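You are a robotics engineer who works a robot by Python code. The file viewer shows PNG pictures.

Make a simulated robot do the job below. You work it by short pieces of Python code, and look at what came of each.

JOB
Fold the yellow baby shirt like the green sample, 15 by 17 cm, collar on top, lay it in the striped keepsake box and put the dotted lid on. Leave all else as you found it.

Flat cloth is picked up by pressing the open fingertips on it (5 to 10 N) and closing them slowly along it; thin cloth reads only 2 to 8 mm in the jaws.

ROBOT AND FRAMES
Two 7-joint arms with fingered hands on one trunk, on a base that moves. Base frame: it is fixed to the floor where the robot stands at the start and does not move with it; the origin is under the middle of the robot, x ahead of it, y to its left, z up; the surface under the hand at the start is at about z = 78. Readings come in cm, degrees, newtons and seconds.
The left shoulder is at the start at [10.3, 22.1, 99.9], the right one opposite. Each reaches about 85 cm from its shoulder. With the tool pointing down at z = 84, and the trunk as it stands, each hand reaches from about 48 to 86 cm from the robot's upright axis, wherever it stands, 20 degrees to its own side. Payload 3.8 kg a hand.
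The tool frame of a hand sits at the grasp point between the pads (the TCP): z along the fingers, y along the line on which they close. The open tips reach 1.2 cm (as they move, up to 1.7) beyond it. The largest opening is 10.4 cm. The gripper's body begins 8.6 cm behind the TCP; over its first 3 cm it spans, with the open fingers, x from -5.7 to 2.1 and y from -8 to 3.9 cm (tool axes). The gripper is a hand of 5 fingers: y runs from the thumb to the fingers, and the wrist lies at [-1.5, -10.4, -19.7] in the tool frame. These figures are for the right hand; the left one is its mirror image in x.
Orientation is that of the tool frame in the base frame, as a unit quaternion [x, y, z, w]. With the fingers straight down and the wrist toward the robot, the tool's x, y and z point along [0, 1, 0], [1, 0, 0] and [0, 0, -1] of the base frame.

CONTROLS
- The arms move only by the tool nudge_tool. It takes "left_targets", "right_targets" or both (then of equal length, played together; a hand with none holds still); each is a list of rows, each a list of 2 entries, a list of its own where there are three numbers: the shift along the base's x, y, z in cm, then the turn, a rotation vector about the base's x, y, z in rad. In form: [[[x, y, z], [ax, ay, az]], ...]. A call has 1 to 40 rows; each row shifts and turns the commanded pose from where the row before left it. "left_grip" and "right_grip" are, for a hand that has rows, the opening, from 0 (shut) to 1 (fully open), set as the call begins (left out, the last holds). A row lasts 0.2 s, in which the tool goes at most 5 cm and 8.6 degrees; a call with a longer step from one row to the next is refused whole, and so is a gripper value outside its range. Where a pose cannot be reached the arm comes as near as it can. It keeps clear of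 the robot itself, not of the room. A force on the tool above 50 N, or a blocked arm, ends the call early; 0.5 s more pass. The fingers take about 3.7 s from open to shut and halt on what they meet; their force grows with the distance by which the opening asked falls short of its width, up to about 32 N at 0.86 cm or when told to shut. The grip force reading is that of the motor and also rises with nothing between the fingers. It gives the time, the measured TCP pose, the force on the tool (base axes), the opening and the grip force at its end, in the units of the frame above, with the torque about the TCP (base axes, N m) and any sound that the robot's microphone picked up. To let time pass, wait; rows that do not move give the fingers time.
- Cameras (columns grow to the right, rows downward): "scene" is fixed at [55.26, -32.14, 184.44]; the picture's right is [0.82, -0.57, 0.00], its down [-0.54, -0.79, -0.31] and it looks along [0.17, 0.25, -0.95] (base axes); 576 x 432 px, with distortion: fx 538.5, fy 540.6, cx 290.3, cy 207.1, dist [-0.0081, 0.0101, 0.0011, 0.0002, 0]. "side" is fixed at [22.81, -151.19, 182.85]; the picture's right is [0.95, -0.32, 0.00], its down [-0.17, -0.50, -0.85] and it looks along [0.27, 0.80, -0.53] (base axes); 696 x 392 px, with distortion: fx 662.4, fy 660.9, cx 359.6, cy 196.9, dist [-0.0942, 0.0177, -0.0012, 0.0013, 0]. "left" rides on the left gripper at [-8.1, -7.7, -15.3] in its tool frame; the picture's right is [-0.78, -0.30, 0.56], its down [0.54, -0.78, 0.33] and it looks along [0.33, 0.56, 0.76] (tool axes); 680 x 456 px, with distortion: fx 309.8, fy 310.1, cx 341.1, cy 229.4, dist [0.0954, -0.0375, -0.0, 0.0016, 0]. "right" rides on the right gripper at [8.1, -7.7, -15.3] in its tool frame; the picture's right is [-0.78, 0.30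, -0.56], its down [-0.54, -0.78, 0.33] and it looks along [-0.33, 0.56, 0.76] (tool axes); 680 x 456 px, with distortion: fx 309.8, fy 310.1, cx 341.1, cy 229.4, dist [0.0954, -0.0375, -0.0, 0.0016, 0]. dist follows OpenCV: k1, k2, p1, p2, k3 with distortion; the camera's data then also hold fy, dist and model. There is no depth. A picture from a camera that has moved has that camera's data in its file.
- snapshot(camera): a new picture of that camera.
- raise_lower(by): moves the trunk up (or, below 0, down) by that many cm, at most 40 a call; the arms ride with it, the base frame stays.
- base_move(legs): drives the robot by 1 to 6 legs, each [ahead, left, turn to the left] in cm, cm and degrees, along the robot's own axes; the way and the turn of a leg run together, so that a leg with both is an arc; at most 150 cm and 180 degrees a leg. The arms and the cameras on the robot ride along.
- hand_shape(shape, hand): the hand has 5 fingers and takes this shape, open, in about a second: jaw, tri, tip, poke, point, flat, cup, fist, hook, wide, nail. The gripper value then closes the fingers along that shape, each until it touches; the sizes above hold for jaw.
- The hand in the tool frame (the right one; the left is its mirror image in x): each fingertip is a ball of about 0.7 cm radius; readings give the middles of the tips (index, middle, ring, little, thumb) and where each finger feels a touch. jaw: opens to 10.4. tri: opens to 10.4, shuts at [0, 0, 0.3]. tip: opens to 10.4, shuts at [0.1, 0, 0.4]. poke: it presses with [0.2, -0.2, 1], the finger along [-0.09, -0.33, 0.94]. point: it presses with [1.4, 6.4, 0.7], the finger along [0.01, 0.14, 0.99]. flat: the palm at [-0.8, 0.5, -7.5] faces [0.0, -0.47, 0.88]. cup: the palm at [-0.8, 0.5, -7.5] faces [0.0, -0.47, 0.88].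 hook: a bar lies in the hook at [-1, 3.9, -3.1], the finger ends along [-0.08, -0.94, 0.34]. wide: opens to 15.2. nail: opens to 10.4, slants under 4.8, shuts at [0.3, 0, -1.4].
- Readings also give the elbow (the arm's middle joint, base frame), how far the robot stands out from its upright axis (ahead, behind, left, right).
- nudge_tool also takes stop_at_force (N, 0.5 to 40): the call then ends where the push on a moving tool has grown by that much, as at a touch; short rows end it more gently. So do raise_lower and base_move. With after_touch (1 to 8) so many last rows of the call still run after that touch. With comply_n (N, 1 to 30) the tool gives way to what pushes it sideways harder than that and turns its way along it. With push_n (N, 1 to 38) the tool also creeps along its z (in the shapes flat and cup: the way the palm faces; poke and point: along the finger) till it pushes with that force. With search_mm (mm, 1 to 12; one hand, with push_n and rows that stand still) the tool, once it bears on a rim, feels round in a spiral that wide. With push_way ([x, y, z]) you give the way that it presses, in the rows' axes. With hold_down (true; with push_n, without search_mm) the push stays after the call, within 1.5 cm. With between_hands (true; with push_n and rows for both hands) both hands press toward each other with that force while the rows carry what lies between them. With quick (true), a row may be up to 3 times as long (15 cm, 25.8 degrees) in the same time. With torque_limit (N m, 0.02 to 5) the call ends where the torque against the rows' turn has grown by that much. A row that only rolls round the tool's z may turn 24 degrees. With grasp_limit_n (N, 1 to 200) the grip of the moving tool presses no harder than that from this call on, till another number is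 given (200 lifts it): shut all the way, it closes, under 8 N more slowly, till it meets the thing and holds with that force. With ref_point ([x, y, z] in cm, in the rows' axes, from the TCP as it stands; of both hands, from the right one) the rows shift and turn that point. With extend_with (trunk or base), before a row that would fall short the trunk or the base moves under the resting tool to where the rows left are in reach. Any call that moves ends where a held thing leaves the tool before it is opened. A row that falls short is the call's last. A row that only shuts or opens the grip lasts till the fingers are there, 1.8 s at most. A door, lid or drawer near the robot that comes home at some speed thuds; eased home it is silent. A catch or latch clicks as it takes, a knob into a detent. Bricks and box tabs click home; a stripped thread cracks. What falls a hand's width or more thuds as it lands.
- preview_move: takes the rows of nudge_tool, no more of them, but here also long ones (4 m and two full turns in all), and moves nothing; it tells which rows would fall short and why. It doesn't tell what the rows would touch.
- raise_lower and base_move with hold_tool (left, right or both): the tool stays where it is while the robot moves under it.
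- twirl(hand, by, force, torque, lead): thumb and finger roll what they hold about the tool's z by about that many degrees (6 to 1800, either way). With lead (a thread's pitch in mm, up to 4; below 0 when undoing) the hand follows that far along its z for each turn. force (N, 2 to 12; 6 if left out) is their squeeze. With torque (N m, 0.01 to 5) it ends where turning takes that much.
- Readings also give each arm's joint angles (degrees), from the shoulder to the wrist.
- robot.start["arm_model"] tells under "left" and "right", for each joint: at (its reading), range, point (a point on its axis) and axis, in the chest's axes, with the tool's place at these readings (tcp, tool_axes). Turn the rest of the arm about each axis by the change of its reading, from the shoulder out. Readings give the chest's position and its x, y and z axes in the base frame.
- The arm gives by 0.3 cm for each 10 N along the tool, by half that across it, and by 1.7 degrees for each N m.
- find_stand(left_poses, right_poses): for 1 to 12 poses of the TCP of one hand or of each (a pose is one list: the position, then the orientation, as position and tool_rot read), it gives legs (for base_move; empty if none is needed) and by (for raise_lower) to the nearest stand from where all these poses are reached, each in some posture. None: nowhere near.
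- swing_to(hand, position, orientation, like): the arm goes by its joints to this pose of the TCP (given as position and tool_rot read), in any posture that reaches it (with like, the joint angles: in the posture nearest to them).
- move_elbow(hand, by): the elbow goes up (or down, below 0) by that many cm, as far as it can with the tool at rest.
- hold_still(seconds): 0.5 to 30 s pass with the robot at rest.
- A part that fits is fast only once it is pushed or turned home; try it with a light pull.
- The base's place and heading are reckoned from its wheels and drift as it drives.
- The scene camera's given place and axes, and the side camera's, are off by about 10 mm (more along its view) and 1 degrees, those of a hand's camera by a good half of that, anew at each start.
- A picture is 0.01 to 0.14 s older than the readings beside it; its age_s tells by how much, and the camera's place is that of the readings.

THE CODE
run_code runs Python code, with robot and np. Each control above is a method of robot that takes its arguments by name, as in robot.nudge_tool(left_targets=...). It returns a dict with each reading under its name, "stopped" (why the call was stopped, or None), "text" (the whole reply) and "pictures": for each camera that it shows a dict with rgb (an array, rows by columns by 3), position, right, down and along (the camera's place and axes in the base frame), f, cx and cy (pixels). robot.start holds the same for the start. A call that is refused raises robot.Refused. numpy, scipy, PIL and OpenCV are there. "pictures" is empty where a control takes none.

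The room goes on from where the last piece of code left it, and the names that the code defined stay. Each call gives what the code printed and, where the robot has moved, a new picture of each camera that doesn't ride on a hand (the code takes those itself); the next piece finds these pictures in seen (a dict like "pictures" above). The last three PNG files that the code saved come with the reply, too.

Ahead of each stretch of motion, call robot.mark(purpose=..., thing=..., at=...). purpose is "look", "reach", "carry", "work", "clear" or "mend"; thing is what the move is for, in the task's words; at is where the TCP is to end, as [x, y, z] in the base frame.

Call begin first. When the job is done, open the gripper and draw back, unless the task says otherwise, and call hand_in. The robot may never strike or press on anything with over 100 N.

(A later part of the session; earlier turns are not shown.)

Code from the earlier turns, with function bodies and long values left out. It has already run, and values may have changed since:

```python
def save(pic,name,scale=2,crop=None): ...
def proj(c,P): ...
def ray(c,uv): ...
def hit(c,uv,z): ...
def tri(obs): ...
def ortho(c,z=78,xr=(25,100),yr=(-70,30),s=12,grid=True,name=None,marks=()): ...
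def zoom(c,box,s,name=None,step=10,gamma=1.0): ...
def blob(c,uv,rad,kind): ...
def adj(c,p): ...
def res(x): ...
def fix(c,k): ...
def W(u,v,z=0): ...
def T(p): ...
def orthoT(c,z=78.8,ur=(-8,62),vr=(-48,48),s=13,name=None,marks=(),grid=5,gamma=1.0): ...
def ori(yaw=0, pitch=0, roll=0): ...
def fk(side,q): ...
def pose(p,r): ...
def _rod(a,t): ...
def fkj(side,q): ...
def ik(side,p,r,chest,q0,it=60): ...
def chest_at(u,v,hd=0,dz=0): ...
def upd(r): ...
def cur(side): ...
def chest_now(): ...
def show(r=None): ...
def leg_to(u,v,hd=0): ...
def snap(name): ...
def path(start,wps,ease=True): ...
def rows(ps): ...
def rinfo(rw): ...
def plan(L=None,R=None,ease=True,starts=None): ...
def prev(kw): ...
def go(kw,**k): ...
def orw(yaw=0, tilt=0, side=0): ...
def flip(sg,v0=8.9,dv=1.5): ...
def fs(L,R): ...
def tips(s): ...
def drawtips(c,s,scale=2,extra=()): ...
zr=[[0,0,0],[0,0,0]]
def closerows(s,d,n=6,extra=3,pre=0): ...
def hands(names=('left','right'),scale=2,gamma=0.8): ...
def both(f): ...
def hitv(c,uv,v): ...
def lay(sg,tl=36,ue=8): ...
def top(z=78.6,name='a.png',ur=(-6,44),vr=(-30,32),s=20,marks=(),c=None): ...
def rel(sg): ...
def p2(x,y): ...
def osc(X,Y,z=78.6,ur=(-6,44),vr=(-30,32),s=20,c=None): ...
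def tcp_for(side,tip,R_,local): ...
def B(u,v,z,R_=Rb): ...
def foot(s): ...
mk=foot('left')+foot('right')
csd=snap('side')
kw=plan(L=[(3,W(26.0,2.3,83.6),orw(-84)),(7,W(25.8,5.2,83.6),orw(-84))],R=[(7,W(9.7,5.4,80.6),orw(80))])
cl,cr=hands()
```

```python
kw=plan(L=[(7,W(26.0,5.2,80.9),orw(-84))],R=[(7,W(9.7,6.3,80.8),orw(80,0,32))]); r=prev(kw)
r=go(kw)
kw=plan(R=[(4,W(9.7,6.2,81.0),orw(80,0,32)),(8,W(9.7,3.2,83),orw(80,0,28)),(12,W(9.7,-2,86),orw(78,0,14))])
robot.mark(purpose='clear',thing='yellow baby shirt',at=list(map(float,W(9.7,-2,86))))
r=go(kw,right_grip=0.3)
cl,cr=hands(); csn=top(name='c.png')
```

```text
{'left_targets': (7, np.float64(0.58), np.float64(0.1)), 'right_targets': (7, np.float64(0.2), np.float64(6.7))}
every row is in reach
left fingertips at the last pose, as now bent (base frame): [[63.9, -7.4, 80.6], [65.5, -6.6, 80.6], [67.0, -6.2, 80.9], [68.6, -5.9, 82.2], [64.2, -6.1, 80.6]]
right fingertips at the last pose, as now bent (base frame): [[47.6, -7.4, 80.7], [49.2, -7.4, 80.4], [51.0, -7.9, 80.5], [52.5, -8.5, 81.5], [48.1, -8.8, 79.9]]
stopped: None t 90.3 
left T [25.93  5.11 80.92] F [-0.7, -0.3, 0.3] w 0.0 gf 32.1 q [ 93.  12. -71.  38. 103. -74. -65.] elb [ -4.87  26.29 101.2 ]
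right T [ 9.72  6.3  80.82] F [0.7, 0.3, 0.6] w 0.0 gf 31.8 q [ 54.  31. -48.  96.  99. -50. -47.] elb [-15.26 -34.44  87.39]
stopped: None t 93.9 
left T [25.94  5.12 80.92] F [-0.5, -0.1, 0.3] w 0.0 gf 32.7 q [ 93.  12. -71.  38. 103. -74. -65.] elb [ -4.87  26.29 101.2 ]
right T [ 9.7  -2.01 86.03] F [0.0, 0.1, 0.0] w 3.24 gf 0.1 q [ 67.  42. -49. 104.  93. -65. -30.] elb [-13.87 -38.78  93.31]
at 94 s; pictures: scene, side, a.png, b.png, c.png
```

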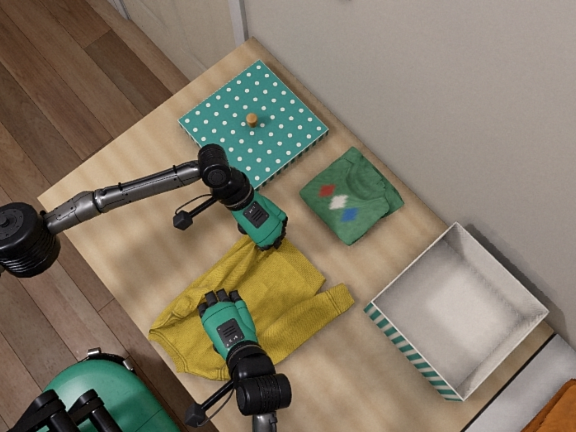

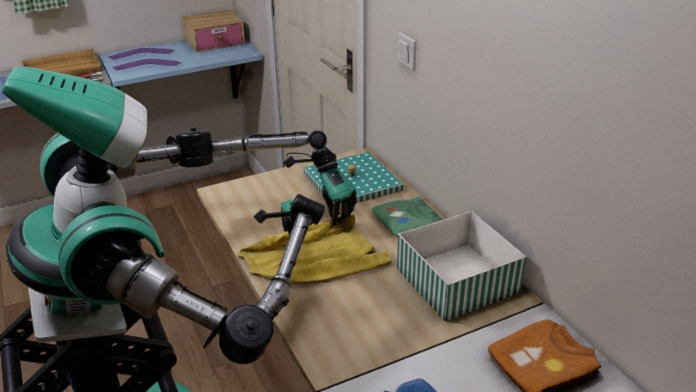

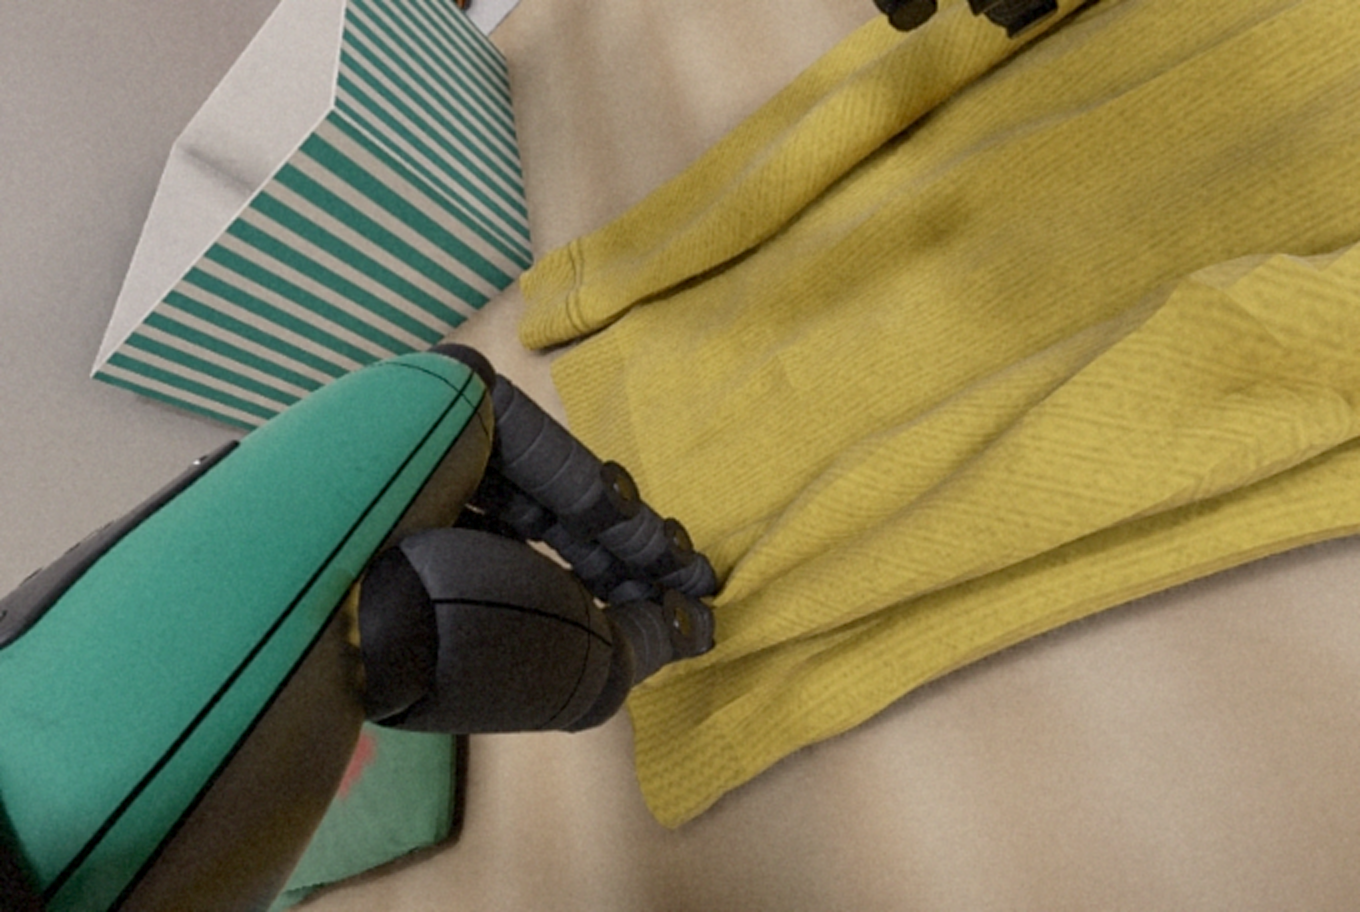

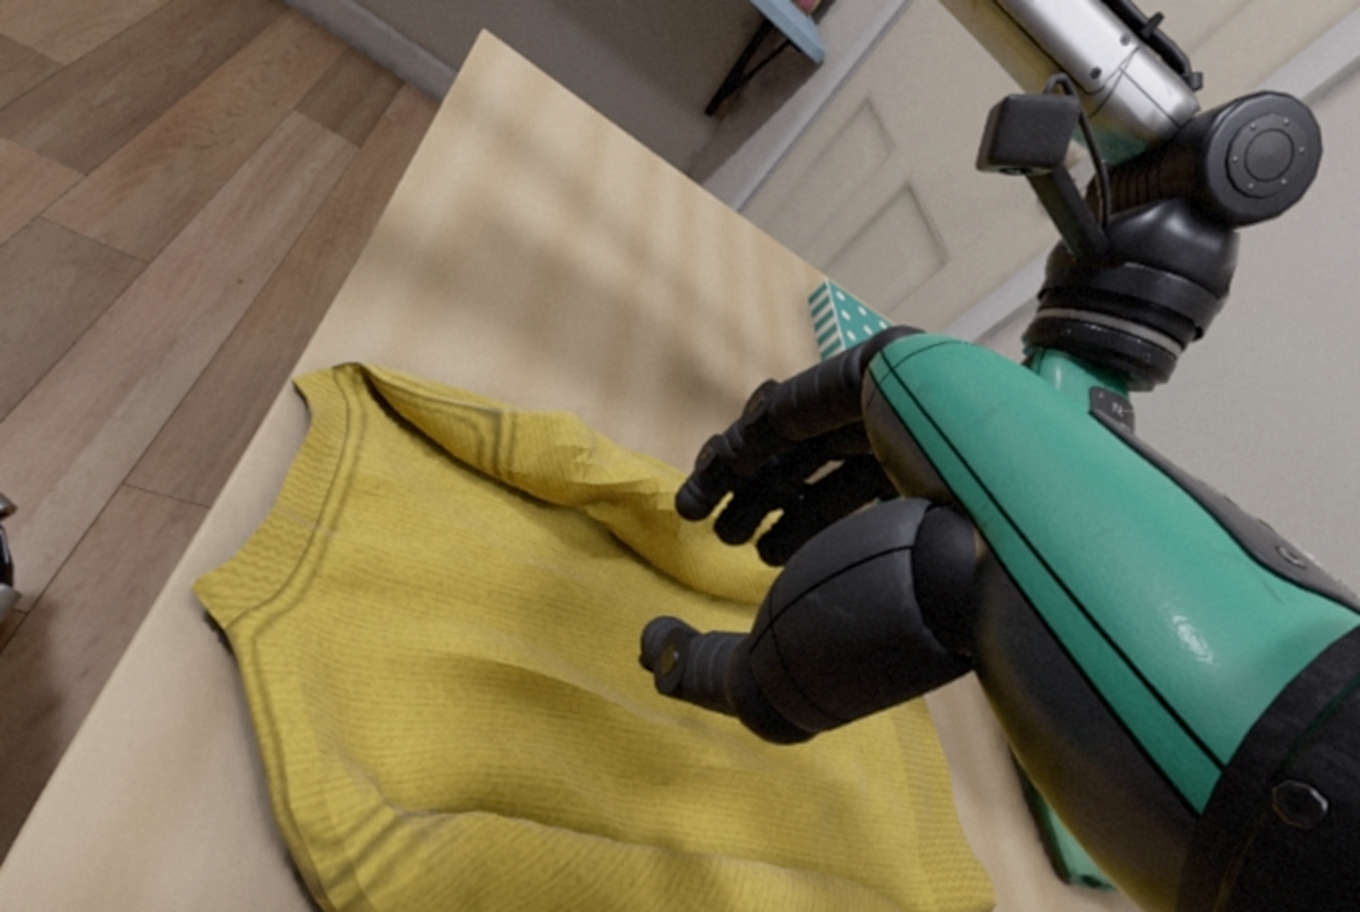

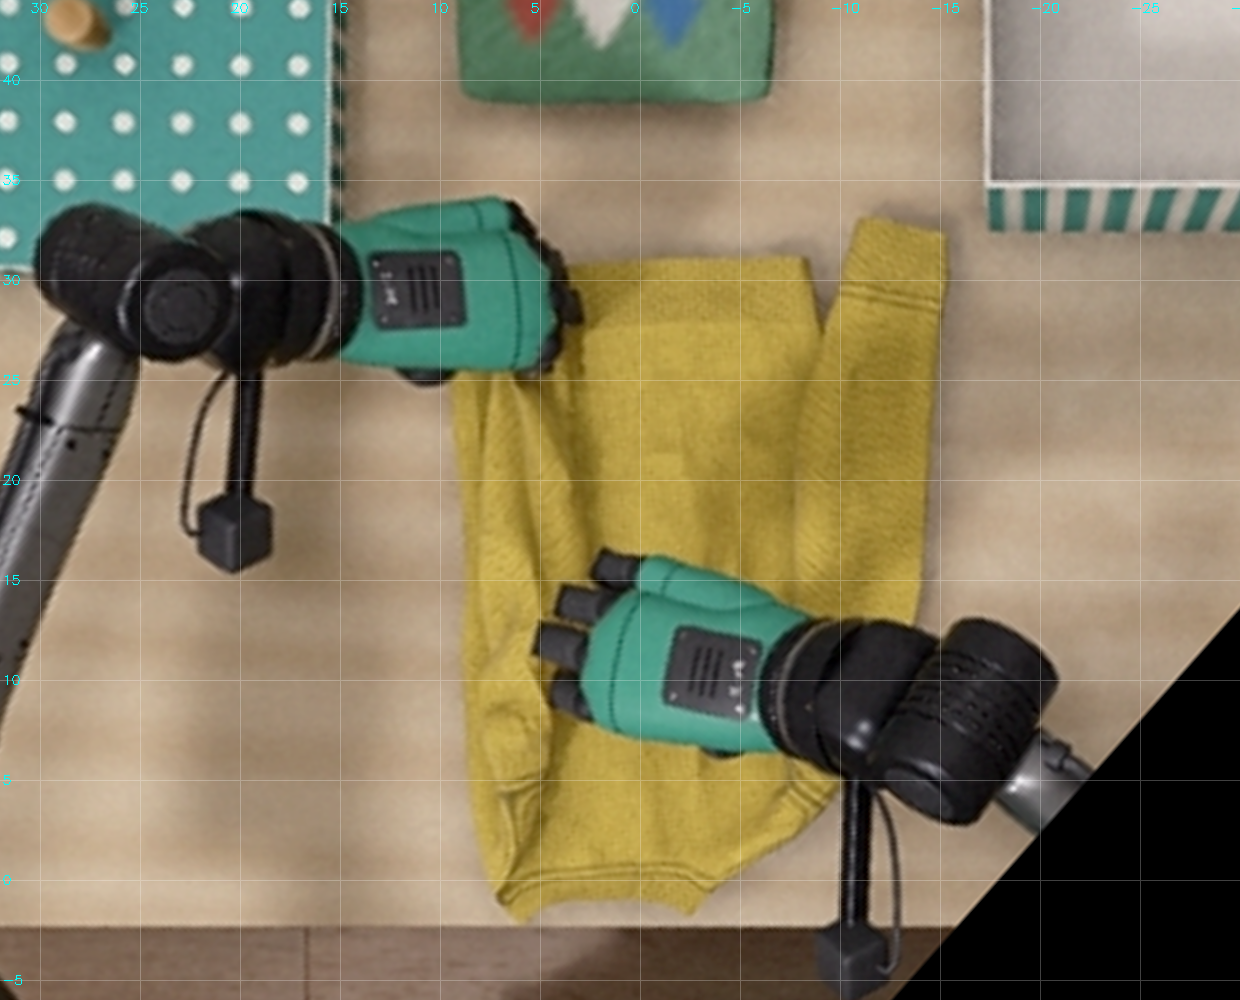

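```python
wL=[(4,W(26,5.0,81.2),orw(-84)),(7,W(25,4,85.5),orw(-84)),(13,W(15,-2,87),orw(-82)),(19,W(10.3,-10.2,83),orw(-80))]
wR=[(6,W(14,-12,88),orw(74,0,8)),(13,W(24.5,-13.5,86),orw(76)),(16,W(25.6,-12.1,83),orw(78)),(19,W(25.6,-12.1,83),orw(78))]
kw=plan(L=wL,R=wR); r=prev(kw)
pl=path(cur('left'),wL);pr=path(cur('right'),wR)
def blobs(side,ps):
    p,R_=ps; m=1 if side=='right' else -1
    loc=np.array([[8.1,-7.7,-15.3,2.4],[4,-8,-15.5,1.2],[-1.5,-10.4,-19.7,4.5],[-1.5,-7,-15.5,3.8],[0,-3,-11.5,2.8],[-3.3,-3,-11.5,2.8],[0.3,1.5,-9,2.2],[-3.6,1.2,-8.5,2.2],[0.6,3.8,-4.5,1.3],[-1.2,4,-4.5,1.3],[-3,4,-4.5,1.3],[-4.6,3.8,-5,1.2],[0.5,-5,-7,2.2],[0,-3.5,-2.5,1.1],[0,0,0,1.2],[-2.7,2.5,0,0.8],[0.6,2.5,0.3,0.8]])
    P=loc[:,:3]*[m,1,1]; return p+R_.apply(P),loc[:,3]
def gap(a,b):
    A,ra=blobs('left',a);B_,rb=blobs('right',b)
    return (np.linalg.norm(A[:,None]-B_[None],axis=-1)-ra[:,None]-rb[None]).min()
def boxgap(side,a):
    A,ra=blobs(side,a); Q=np.array([T(x) for x in A]); lo=np.array([32.0,-39.5,70]);hi=np.array([54.6,-17.2,89.1])
    return (np.linalg.norm(np.maximum(0,np.maximum(lo-Q,Q-hi)),axis=1)-ra).min()
print(np.round([gap(a,b) for a,b in zip(pl,pr)],1)); print(np.round([boxgap('right',b) for b in pr],1),boxgap('right',(W(25.6,-12.1,79.4),orw(78))))
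```

```text
{'left_targets': (19, np.float64(2.4), np.float64(0.4)), 'right_targets': (19, np.float64(2.58), np.float64(1.6))}
every row is in reach
left fingertips at the last pose, as now bent (base frame): [[50.8, -25.0, 82.6], [52.3, -24.0, 82.7], [53.8, -23.5, 83.0], [55.3, -23.1, 84.3], [51.0, -23.6, 82.7]]
right fingertips at the last pose, as now bent (base frame): [[66.1, -21.6, 82.5], [67.8, -21.7, 82.5], [69.4, -21.8, 82.9], [71.0, -21.7, 84.1], [66.4, -26.3, 82.6]]
[ 8.3  8.4  8.9  9.8 11.  11.5 10.7  9.   7.4  5.8  4.6  3.8  3.8  4.2  4.7  4.7  5.4  6.   5.6  5.5]
[20.  19.7 18.9 18.1 16.7 15.  13.7 12.5 11.   9.5  8.1  6.9  6.1  5.5  4.8  4.4  4.   4.   4.   4. ] 1.653900557604068
at 94 s; pictures: scene, side
```

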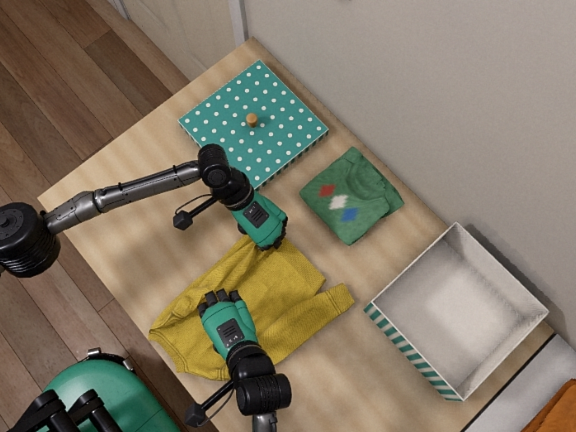

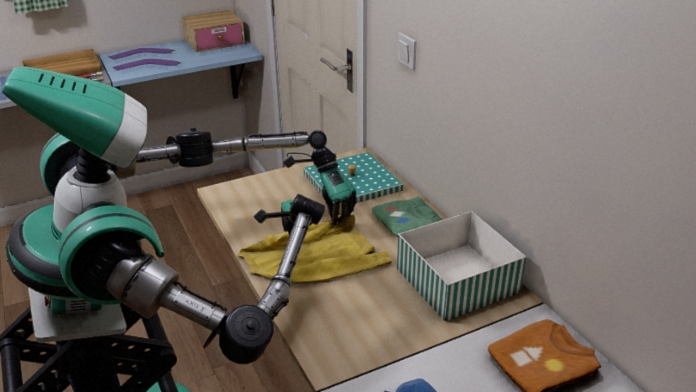

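```python
wR=[(6,W(14,-12,88),orw(74,0,8)),(13,W(24.3,-13.5,86),orw(75)),(16,W(25.3,-12.1,83),orw(76)),(19,W(25.3,-12.1,83),orw(76))]
robot.mark(purpose='reach',thing='yellow baby shirt (right sleeve)',at=list(map(float,W(25.3,-12.1,79.4))))
r=go(plan(L=wL,R=wR),left_grip=0.43,right_grip=0.41)
cl=snap('left');cr=snap('right')
mk=foot('left')+foot('right')
orthoT(cl,z=79.0,ur=(-6,44),vr=(-22,23),s=22,name='a.png',gamma=0.8,marks=mk);orthoT(cr,z=79.0,ur=(-6,44),vr=(-22,23),s=22,name='b.png',gamma=0.8,marks=mk)
csn=top(name='c.png',marks=mk)
```

```text
stopped: None t 98.1 
left T [ 10.38 -10.26  83.02] F [-0.5, 0.1, 0.5] w 4.58 gf 0.0 q [ 92.  18. -80.  87.  86. -60. -15.] elb [ -5.51  29.32 100.2 ]
right T [ 25.26 -12.14  82.92] F [0.0, 0.2, -0.1] w 4.28 gf 0.1 q [ 84.  25. -53.  54.  89. -80. -56.] elb [ -7.21 -31.4   98.22]
at 98 s; pictures: scene, side, a.png, b.png, c.png
```

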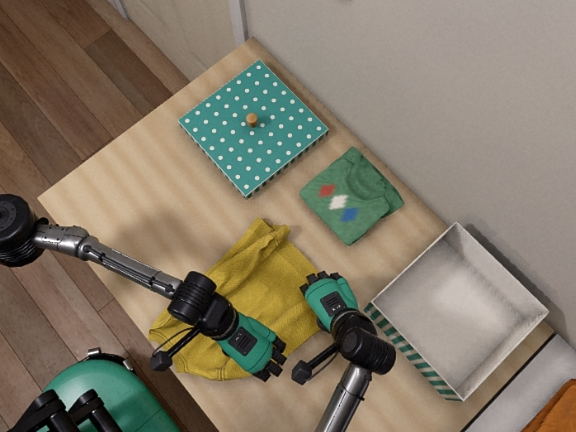

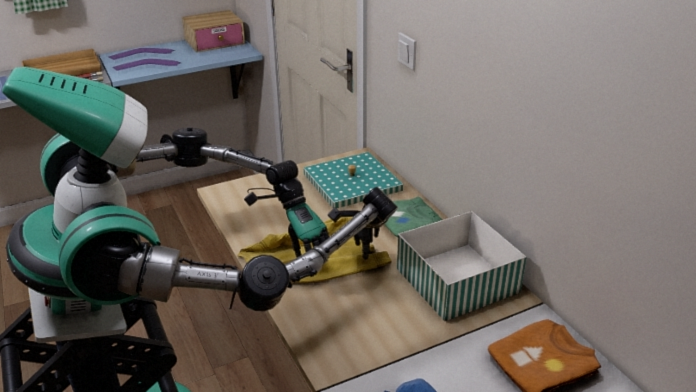

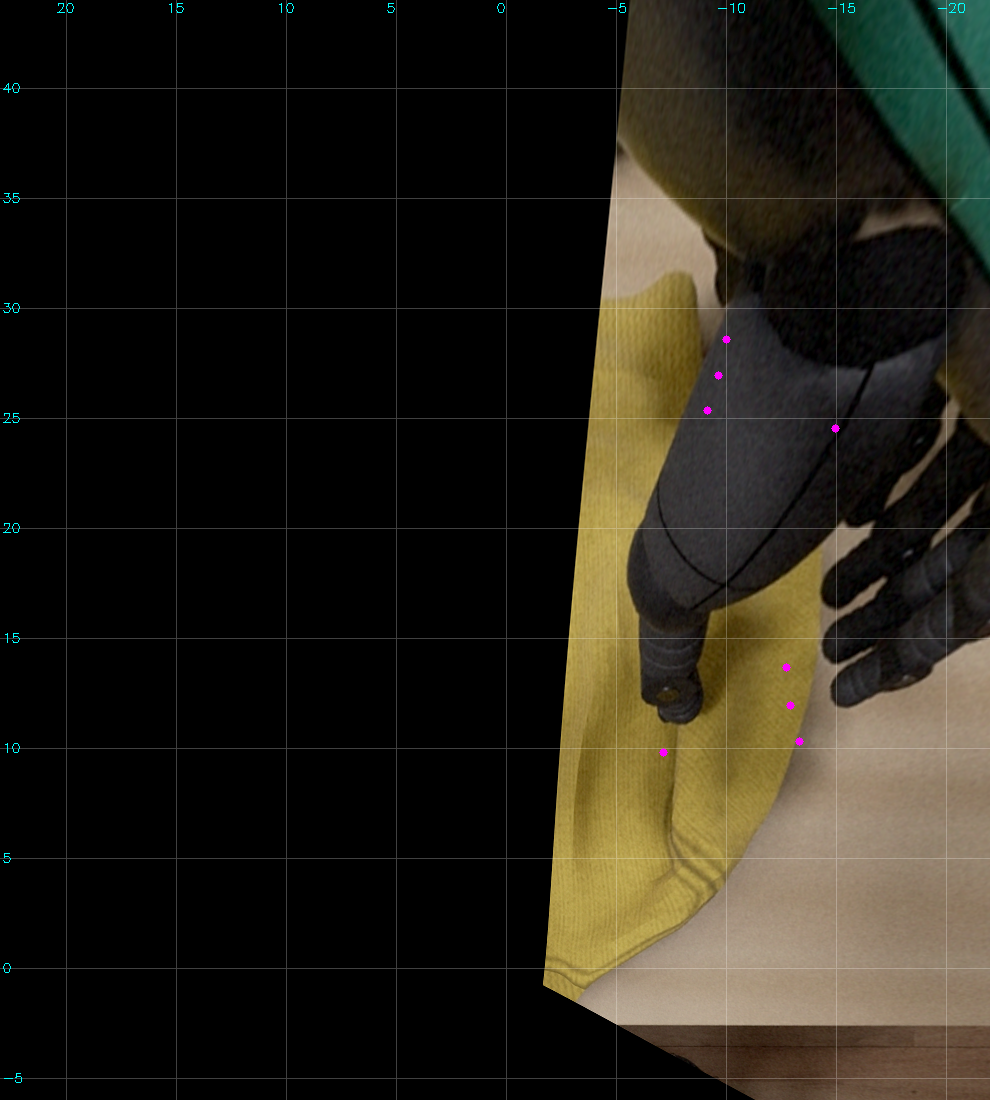

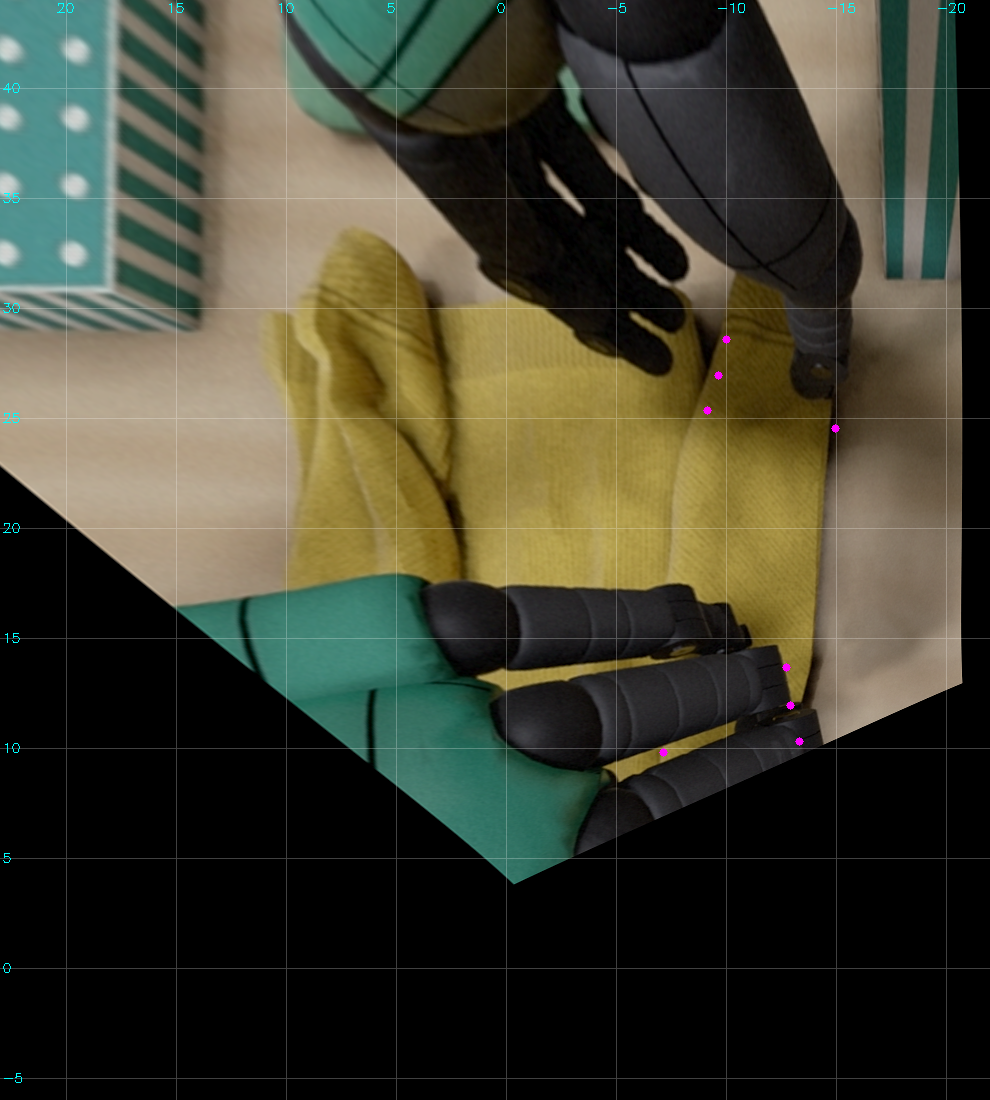

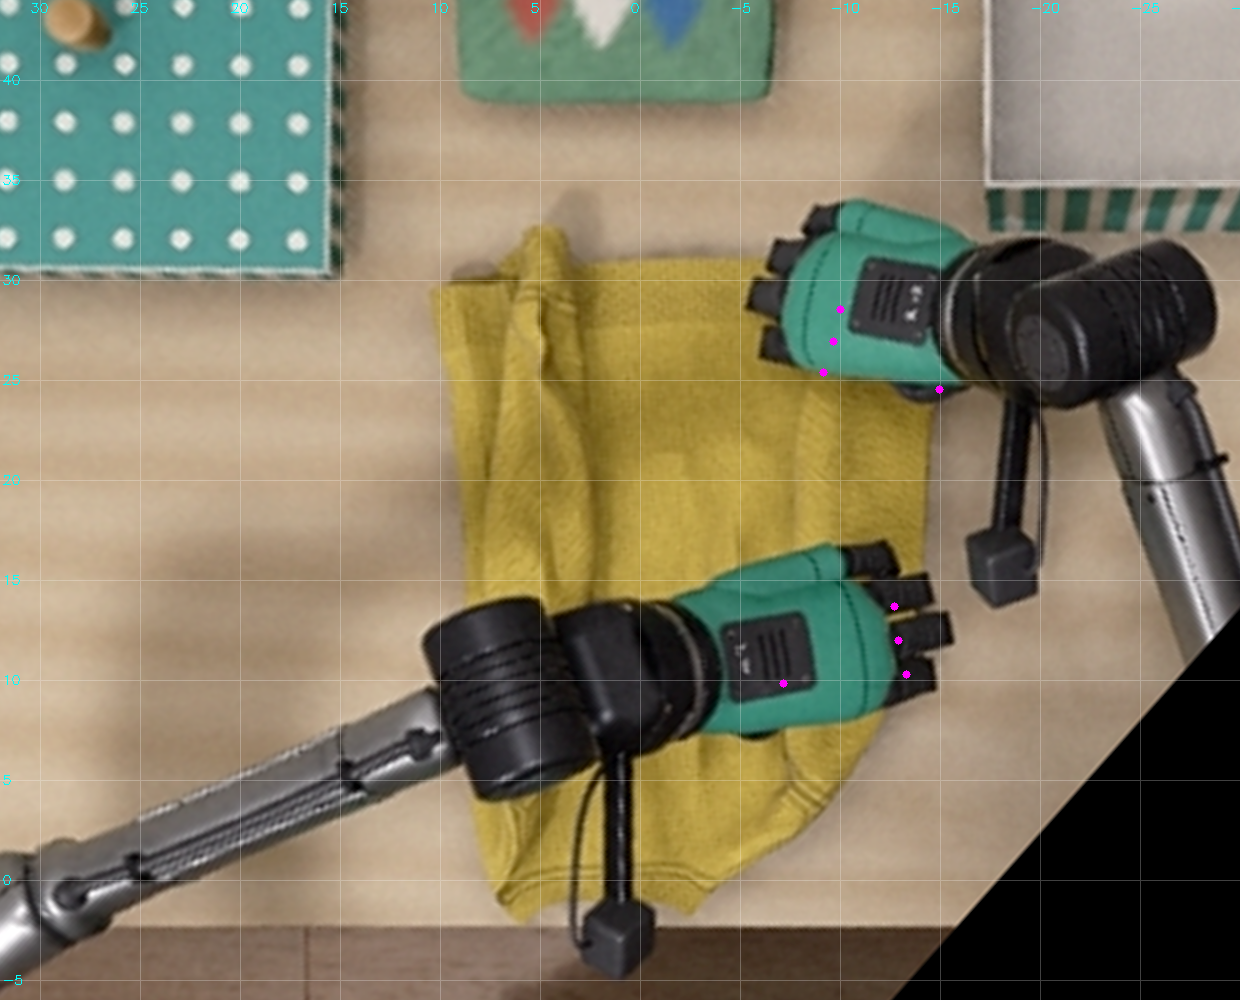

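```python
r=go(plan(L=[(5,W(10.0,-10.5,79.4),orw(-87))],R=[(5,W(25.2,-12.1,79.3),orw(77))]))
r=go(dict(left_targets=[zr]*10,right_targets=[zr]*10),left_grip=0,right_grip=0)
cl0,cr0=snap('left'),snap('right')
robot.mark(purpose='work',thing='yellow baby shirt (fold the right side in)',at=list(map(float,W(9.7,-3,80.8))))
kw=plan(L=[(2,W(10,-10.1,81.0),orw(-87)),(6,W(9.8,-5.5,82.6),orw(-83))],R=[(2,W(25.2,-11.7,81.2),orw(77)),(6,W(25.4,-7.5,83.3),orw(80))])
r=go(kw)
cl,cr=hands(); csn=top(name='c.png')
```

```text
stopped: None t 99.6 
left T [  9.94 -10.47  79.42] F [-0.6, -0.1, 0.3] w 4.58 gf 0.1 q [ 88.  16. -80.  83.  89. -59. -26.] elb [-5.85 28.57 98.21]
right T [ 25.2  -12.05  79.3 ] F [-0.2, 0.0, -0.3] w 4.28 gf 0.0 q [ 82.  25. -55.  53.  90. -76. -60.] elb [ -7.5  -31.26  96.99]
stopped: None t 104.1 
left T [  9.98 -10.49  79.41] F [0.4, 0.2, 1.5] w 0.0 gf 31.8 q [ 88.  16. -80.  83.  89. -59. -26.] elb [-5.84 28.47 98.2 ]
right T [ 25.19 -12.04  79.32] F [-0.8, 0.2, 0.3] w 0.0 gf 32.1 q [ 82.  25. -55.  53.  90. -76. -60.] elb [ -7.5  -31.26  96.99]
stopped: None t 105.8 
left T [ 9.8  -5.48 82.63] F [0.9, -0.3, 0.2] w 0.0 gf 31.6 q [ 90.  26. -78.  92.  90. -61. -22.] elb [-6.87 33.14 99.79]
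right T [25.39 -7.52 83.28] F [-1.2, 0.4, 0.1] w 0.0 gf 31.6 q [ 87.  18. -55.  49.  89. -80. -58.] elb [ -6.02 -28.15  99.2 ]
at 106 s; pictures: scene, side, a.png, b.png, c.png
```

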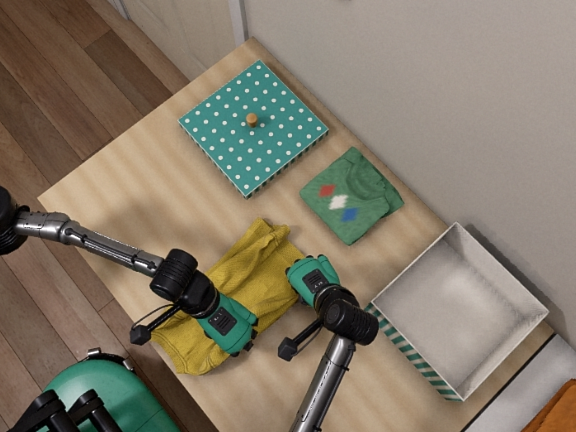

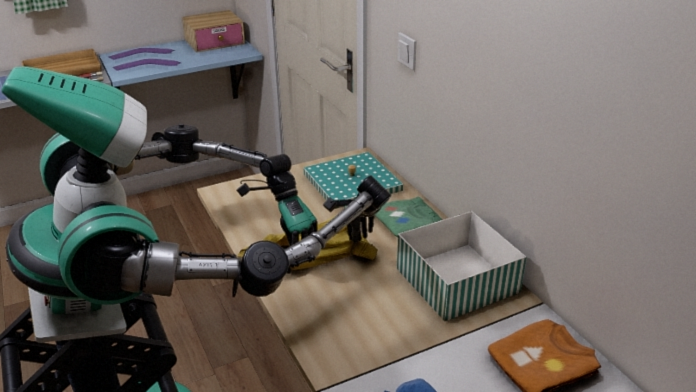

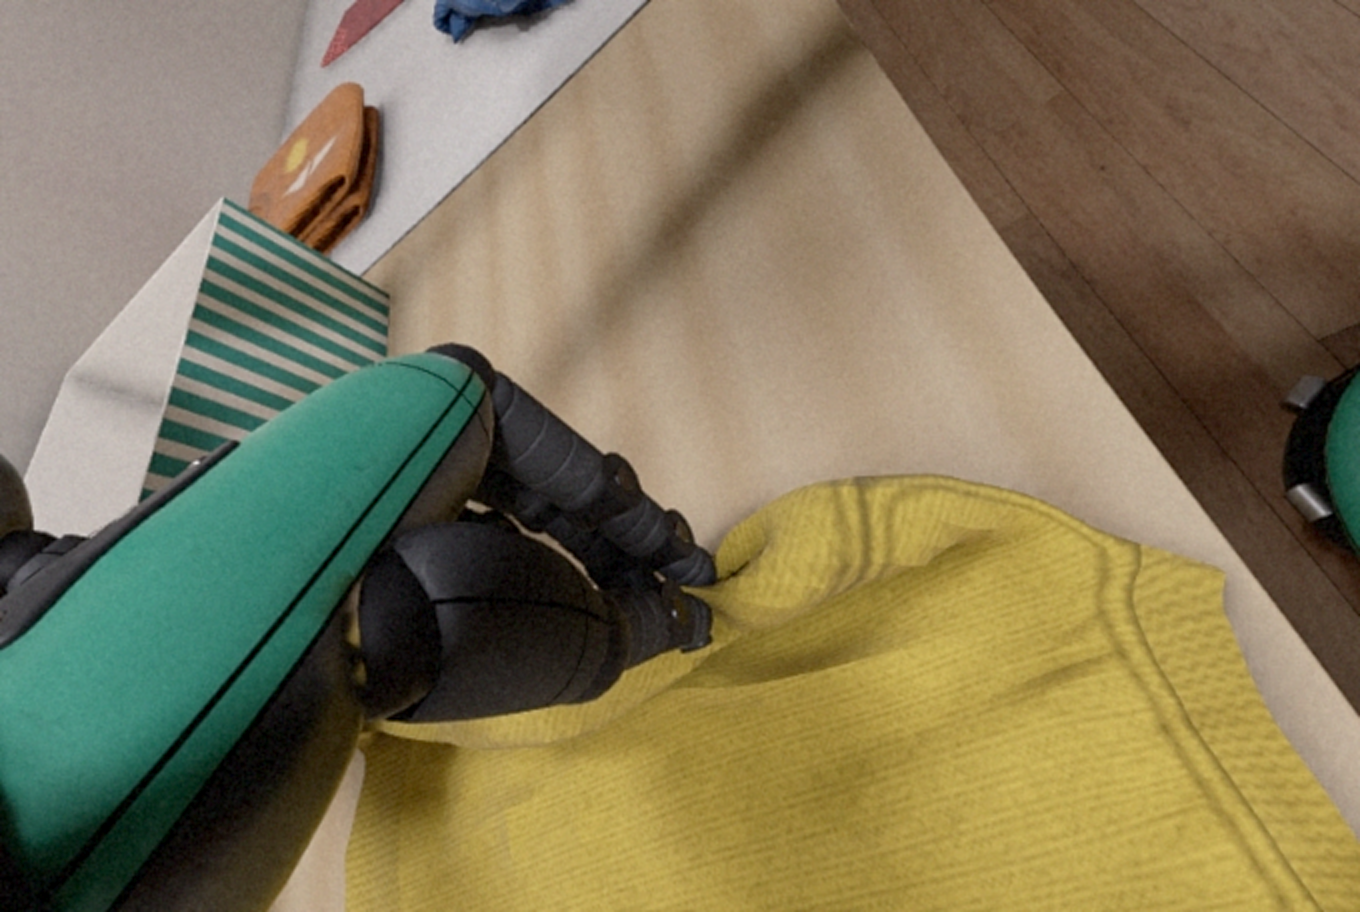

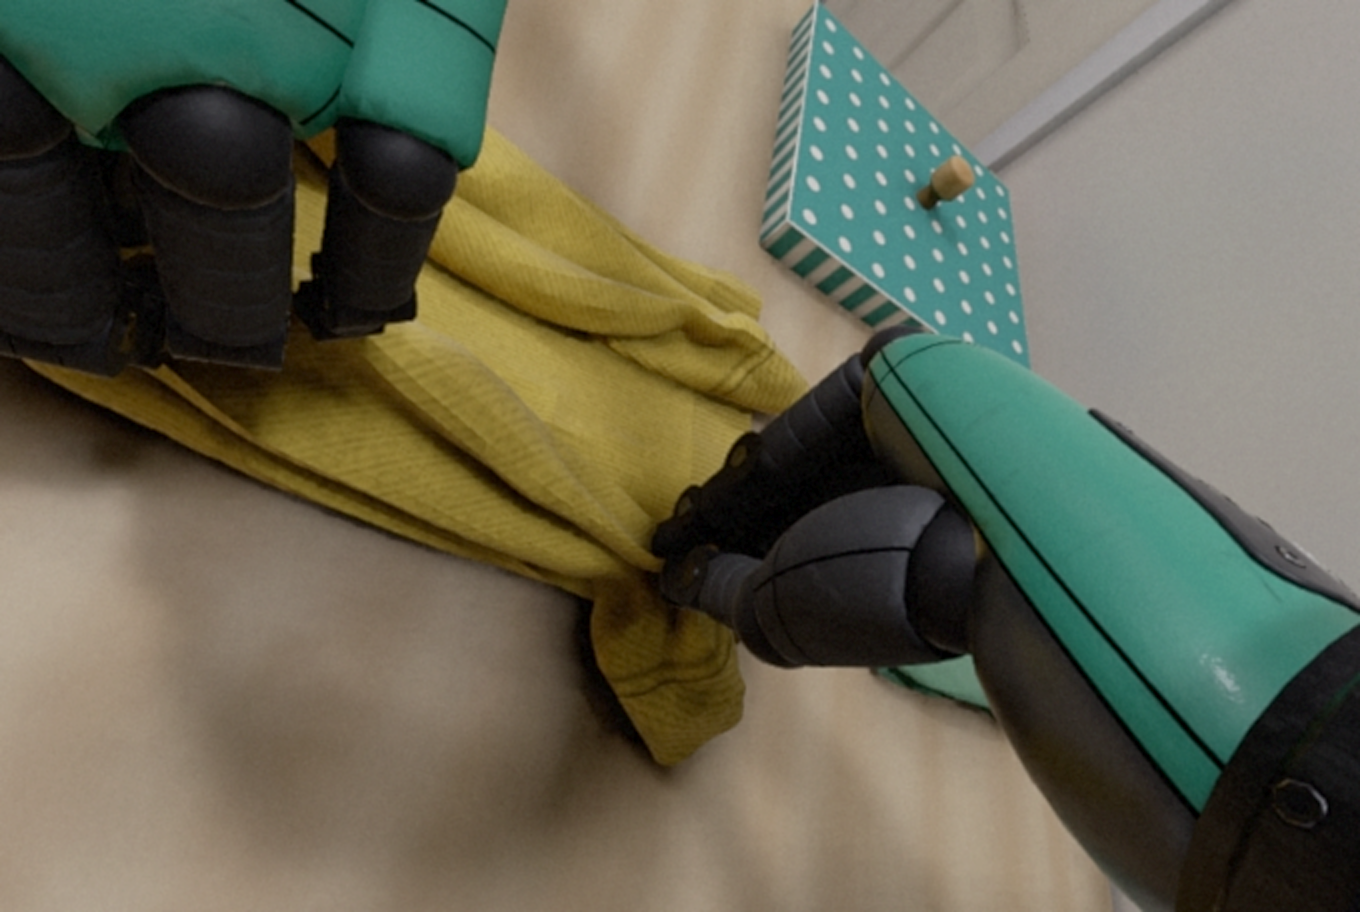

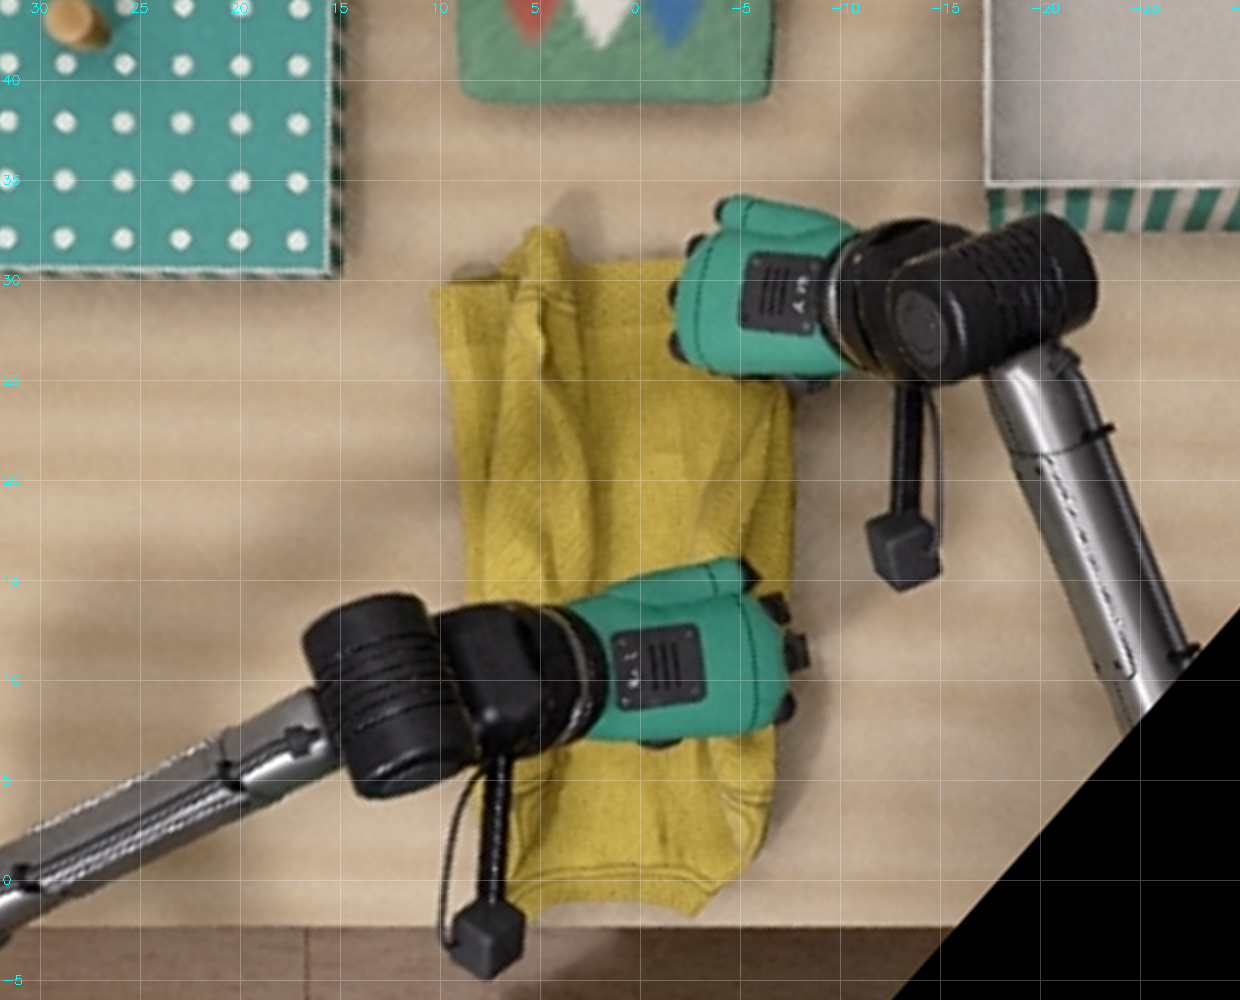

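```python
kw=plan(L=[(6,W(9.5,-1.6,81.4),orw(-79))],R=[(6,W(25.6,-0.5,82.4),orw(84))])
r=go(kw)
cl,cr=hands(); csn=top(name='c.png')
```

```text
stopped: None t 107.4 
left T [ 9.53 -1.58 81.37] F [1.3, 0.2, 0.2] w 0.0 gf 32.0 q [ 89.  34. -79.  98.  89. -58. -19.] elb [-8.56 36.85 99.58]
right T [25.53 -0.44 82.42] F [-1.9, 0.0, -0.1] w 0.0 gf 31.9 q [ 89.   8. -56.  39.  87. -78. -60.] elb [ -4.99 -22.53  99.89]
at 109 s; pictures: scene, side, a.png, b.png, c.png
```

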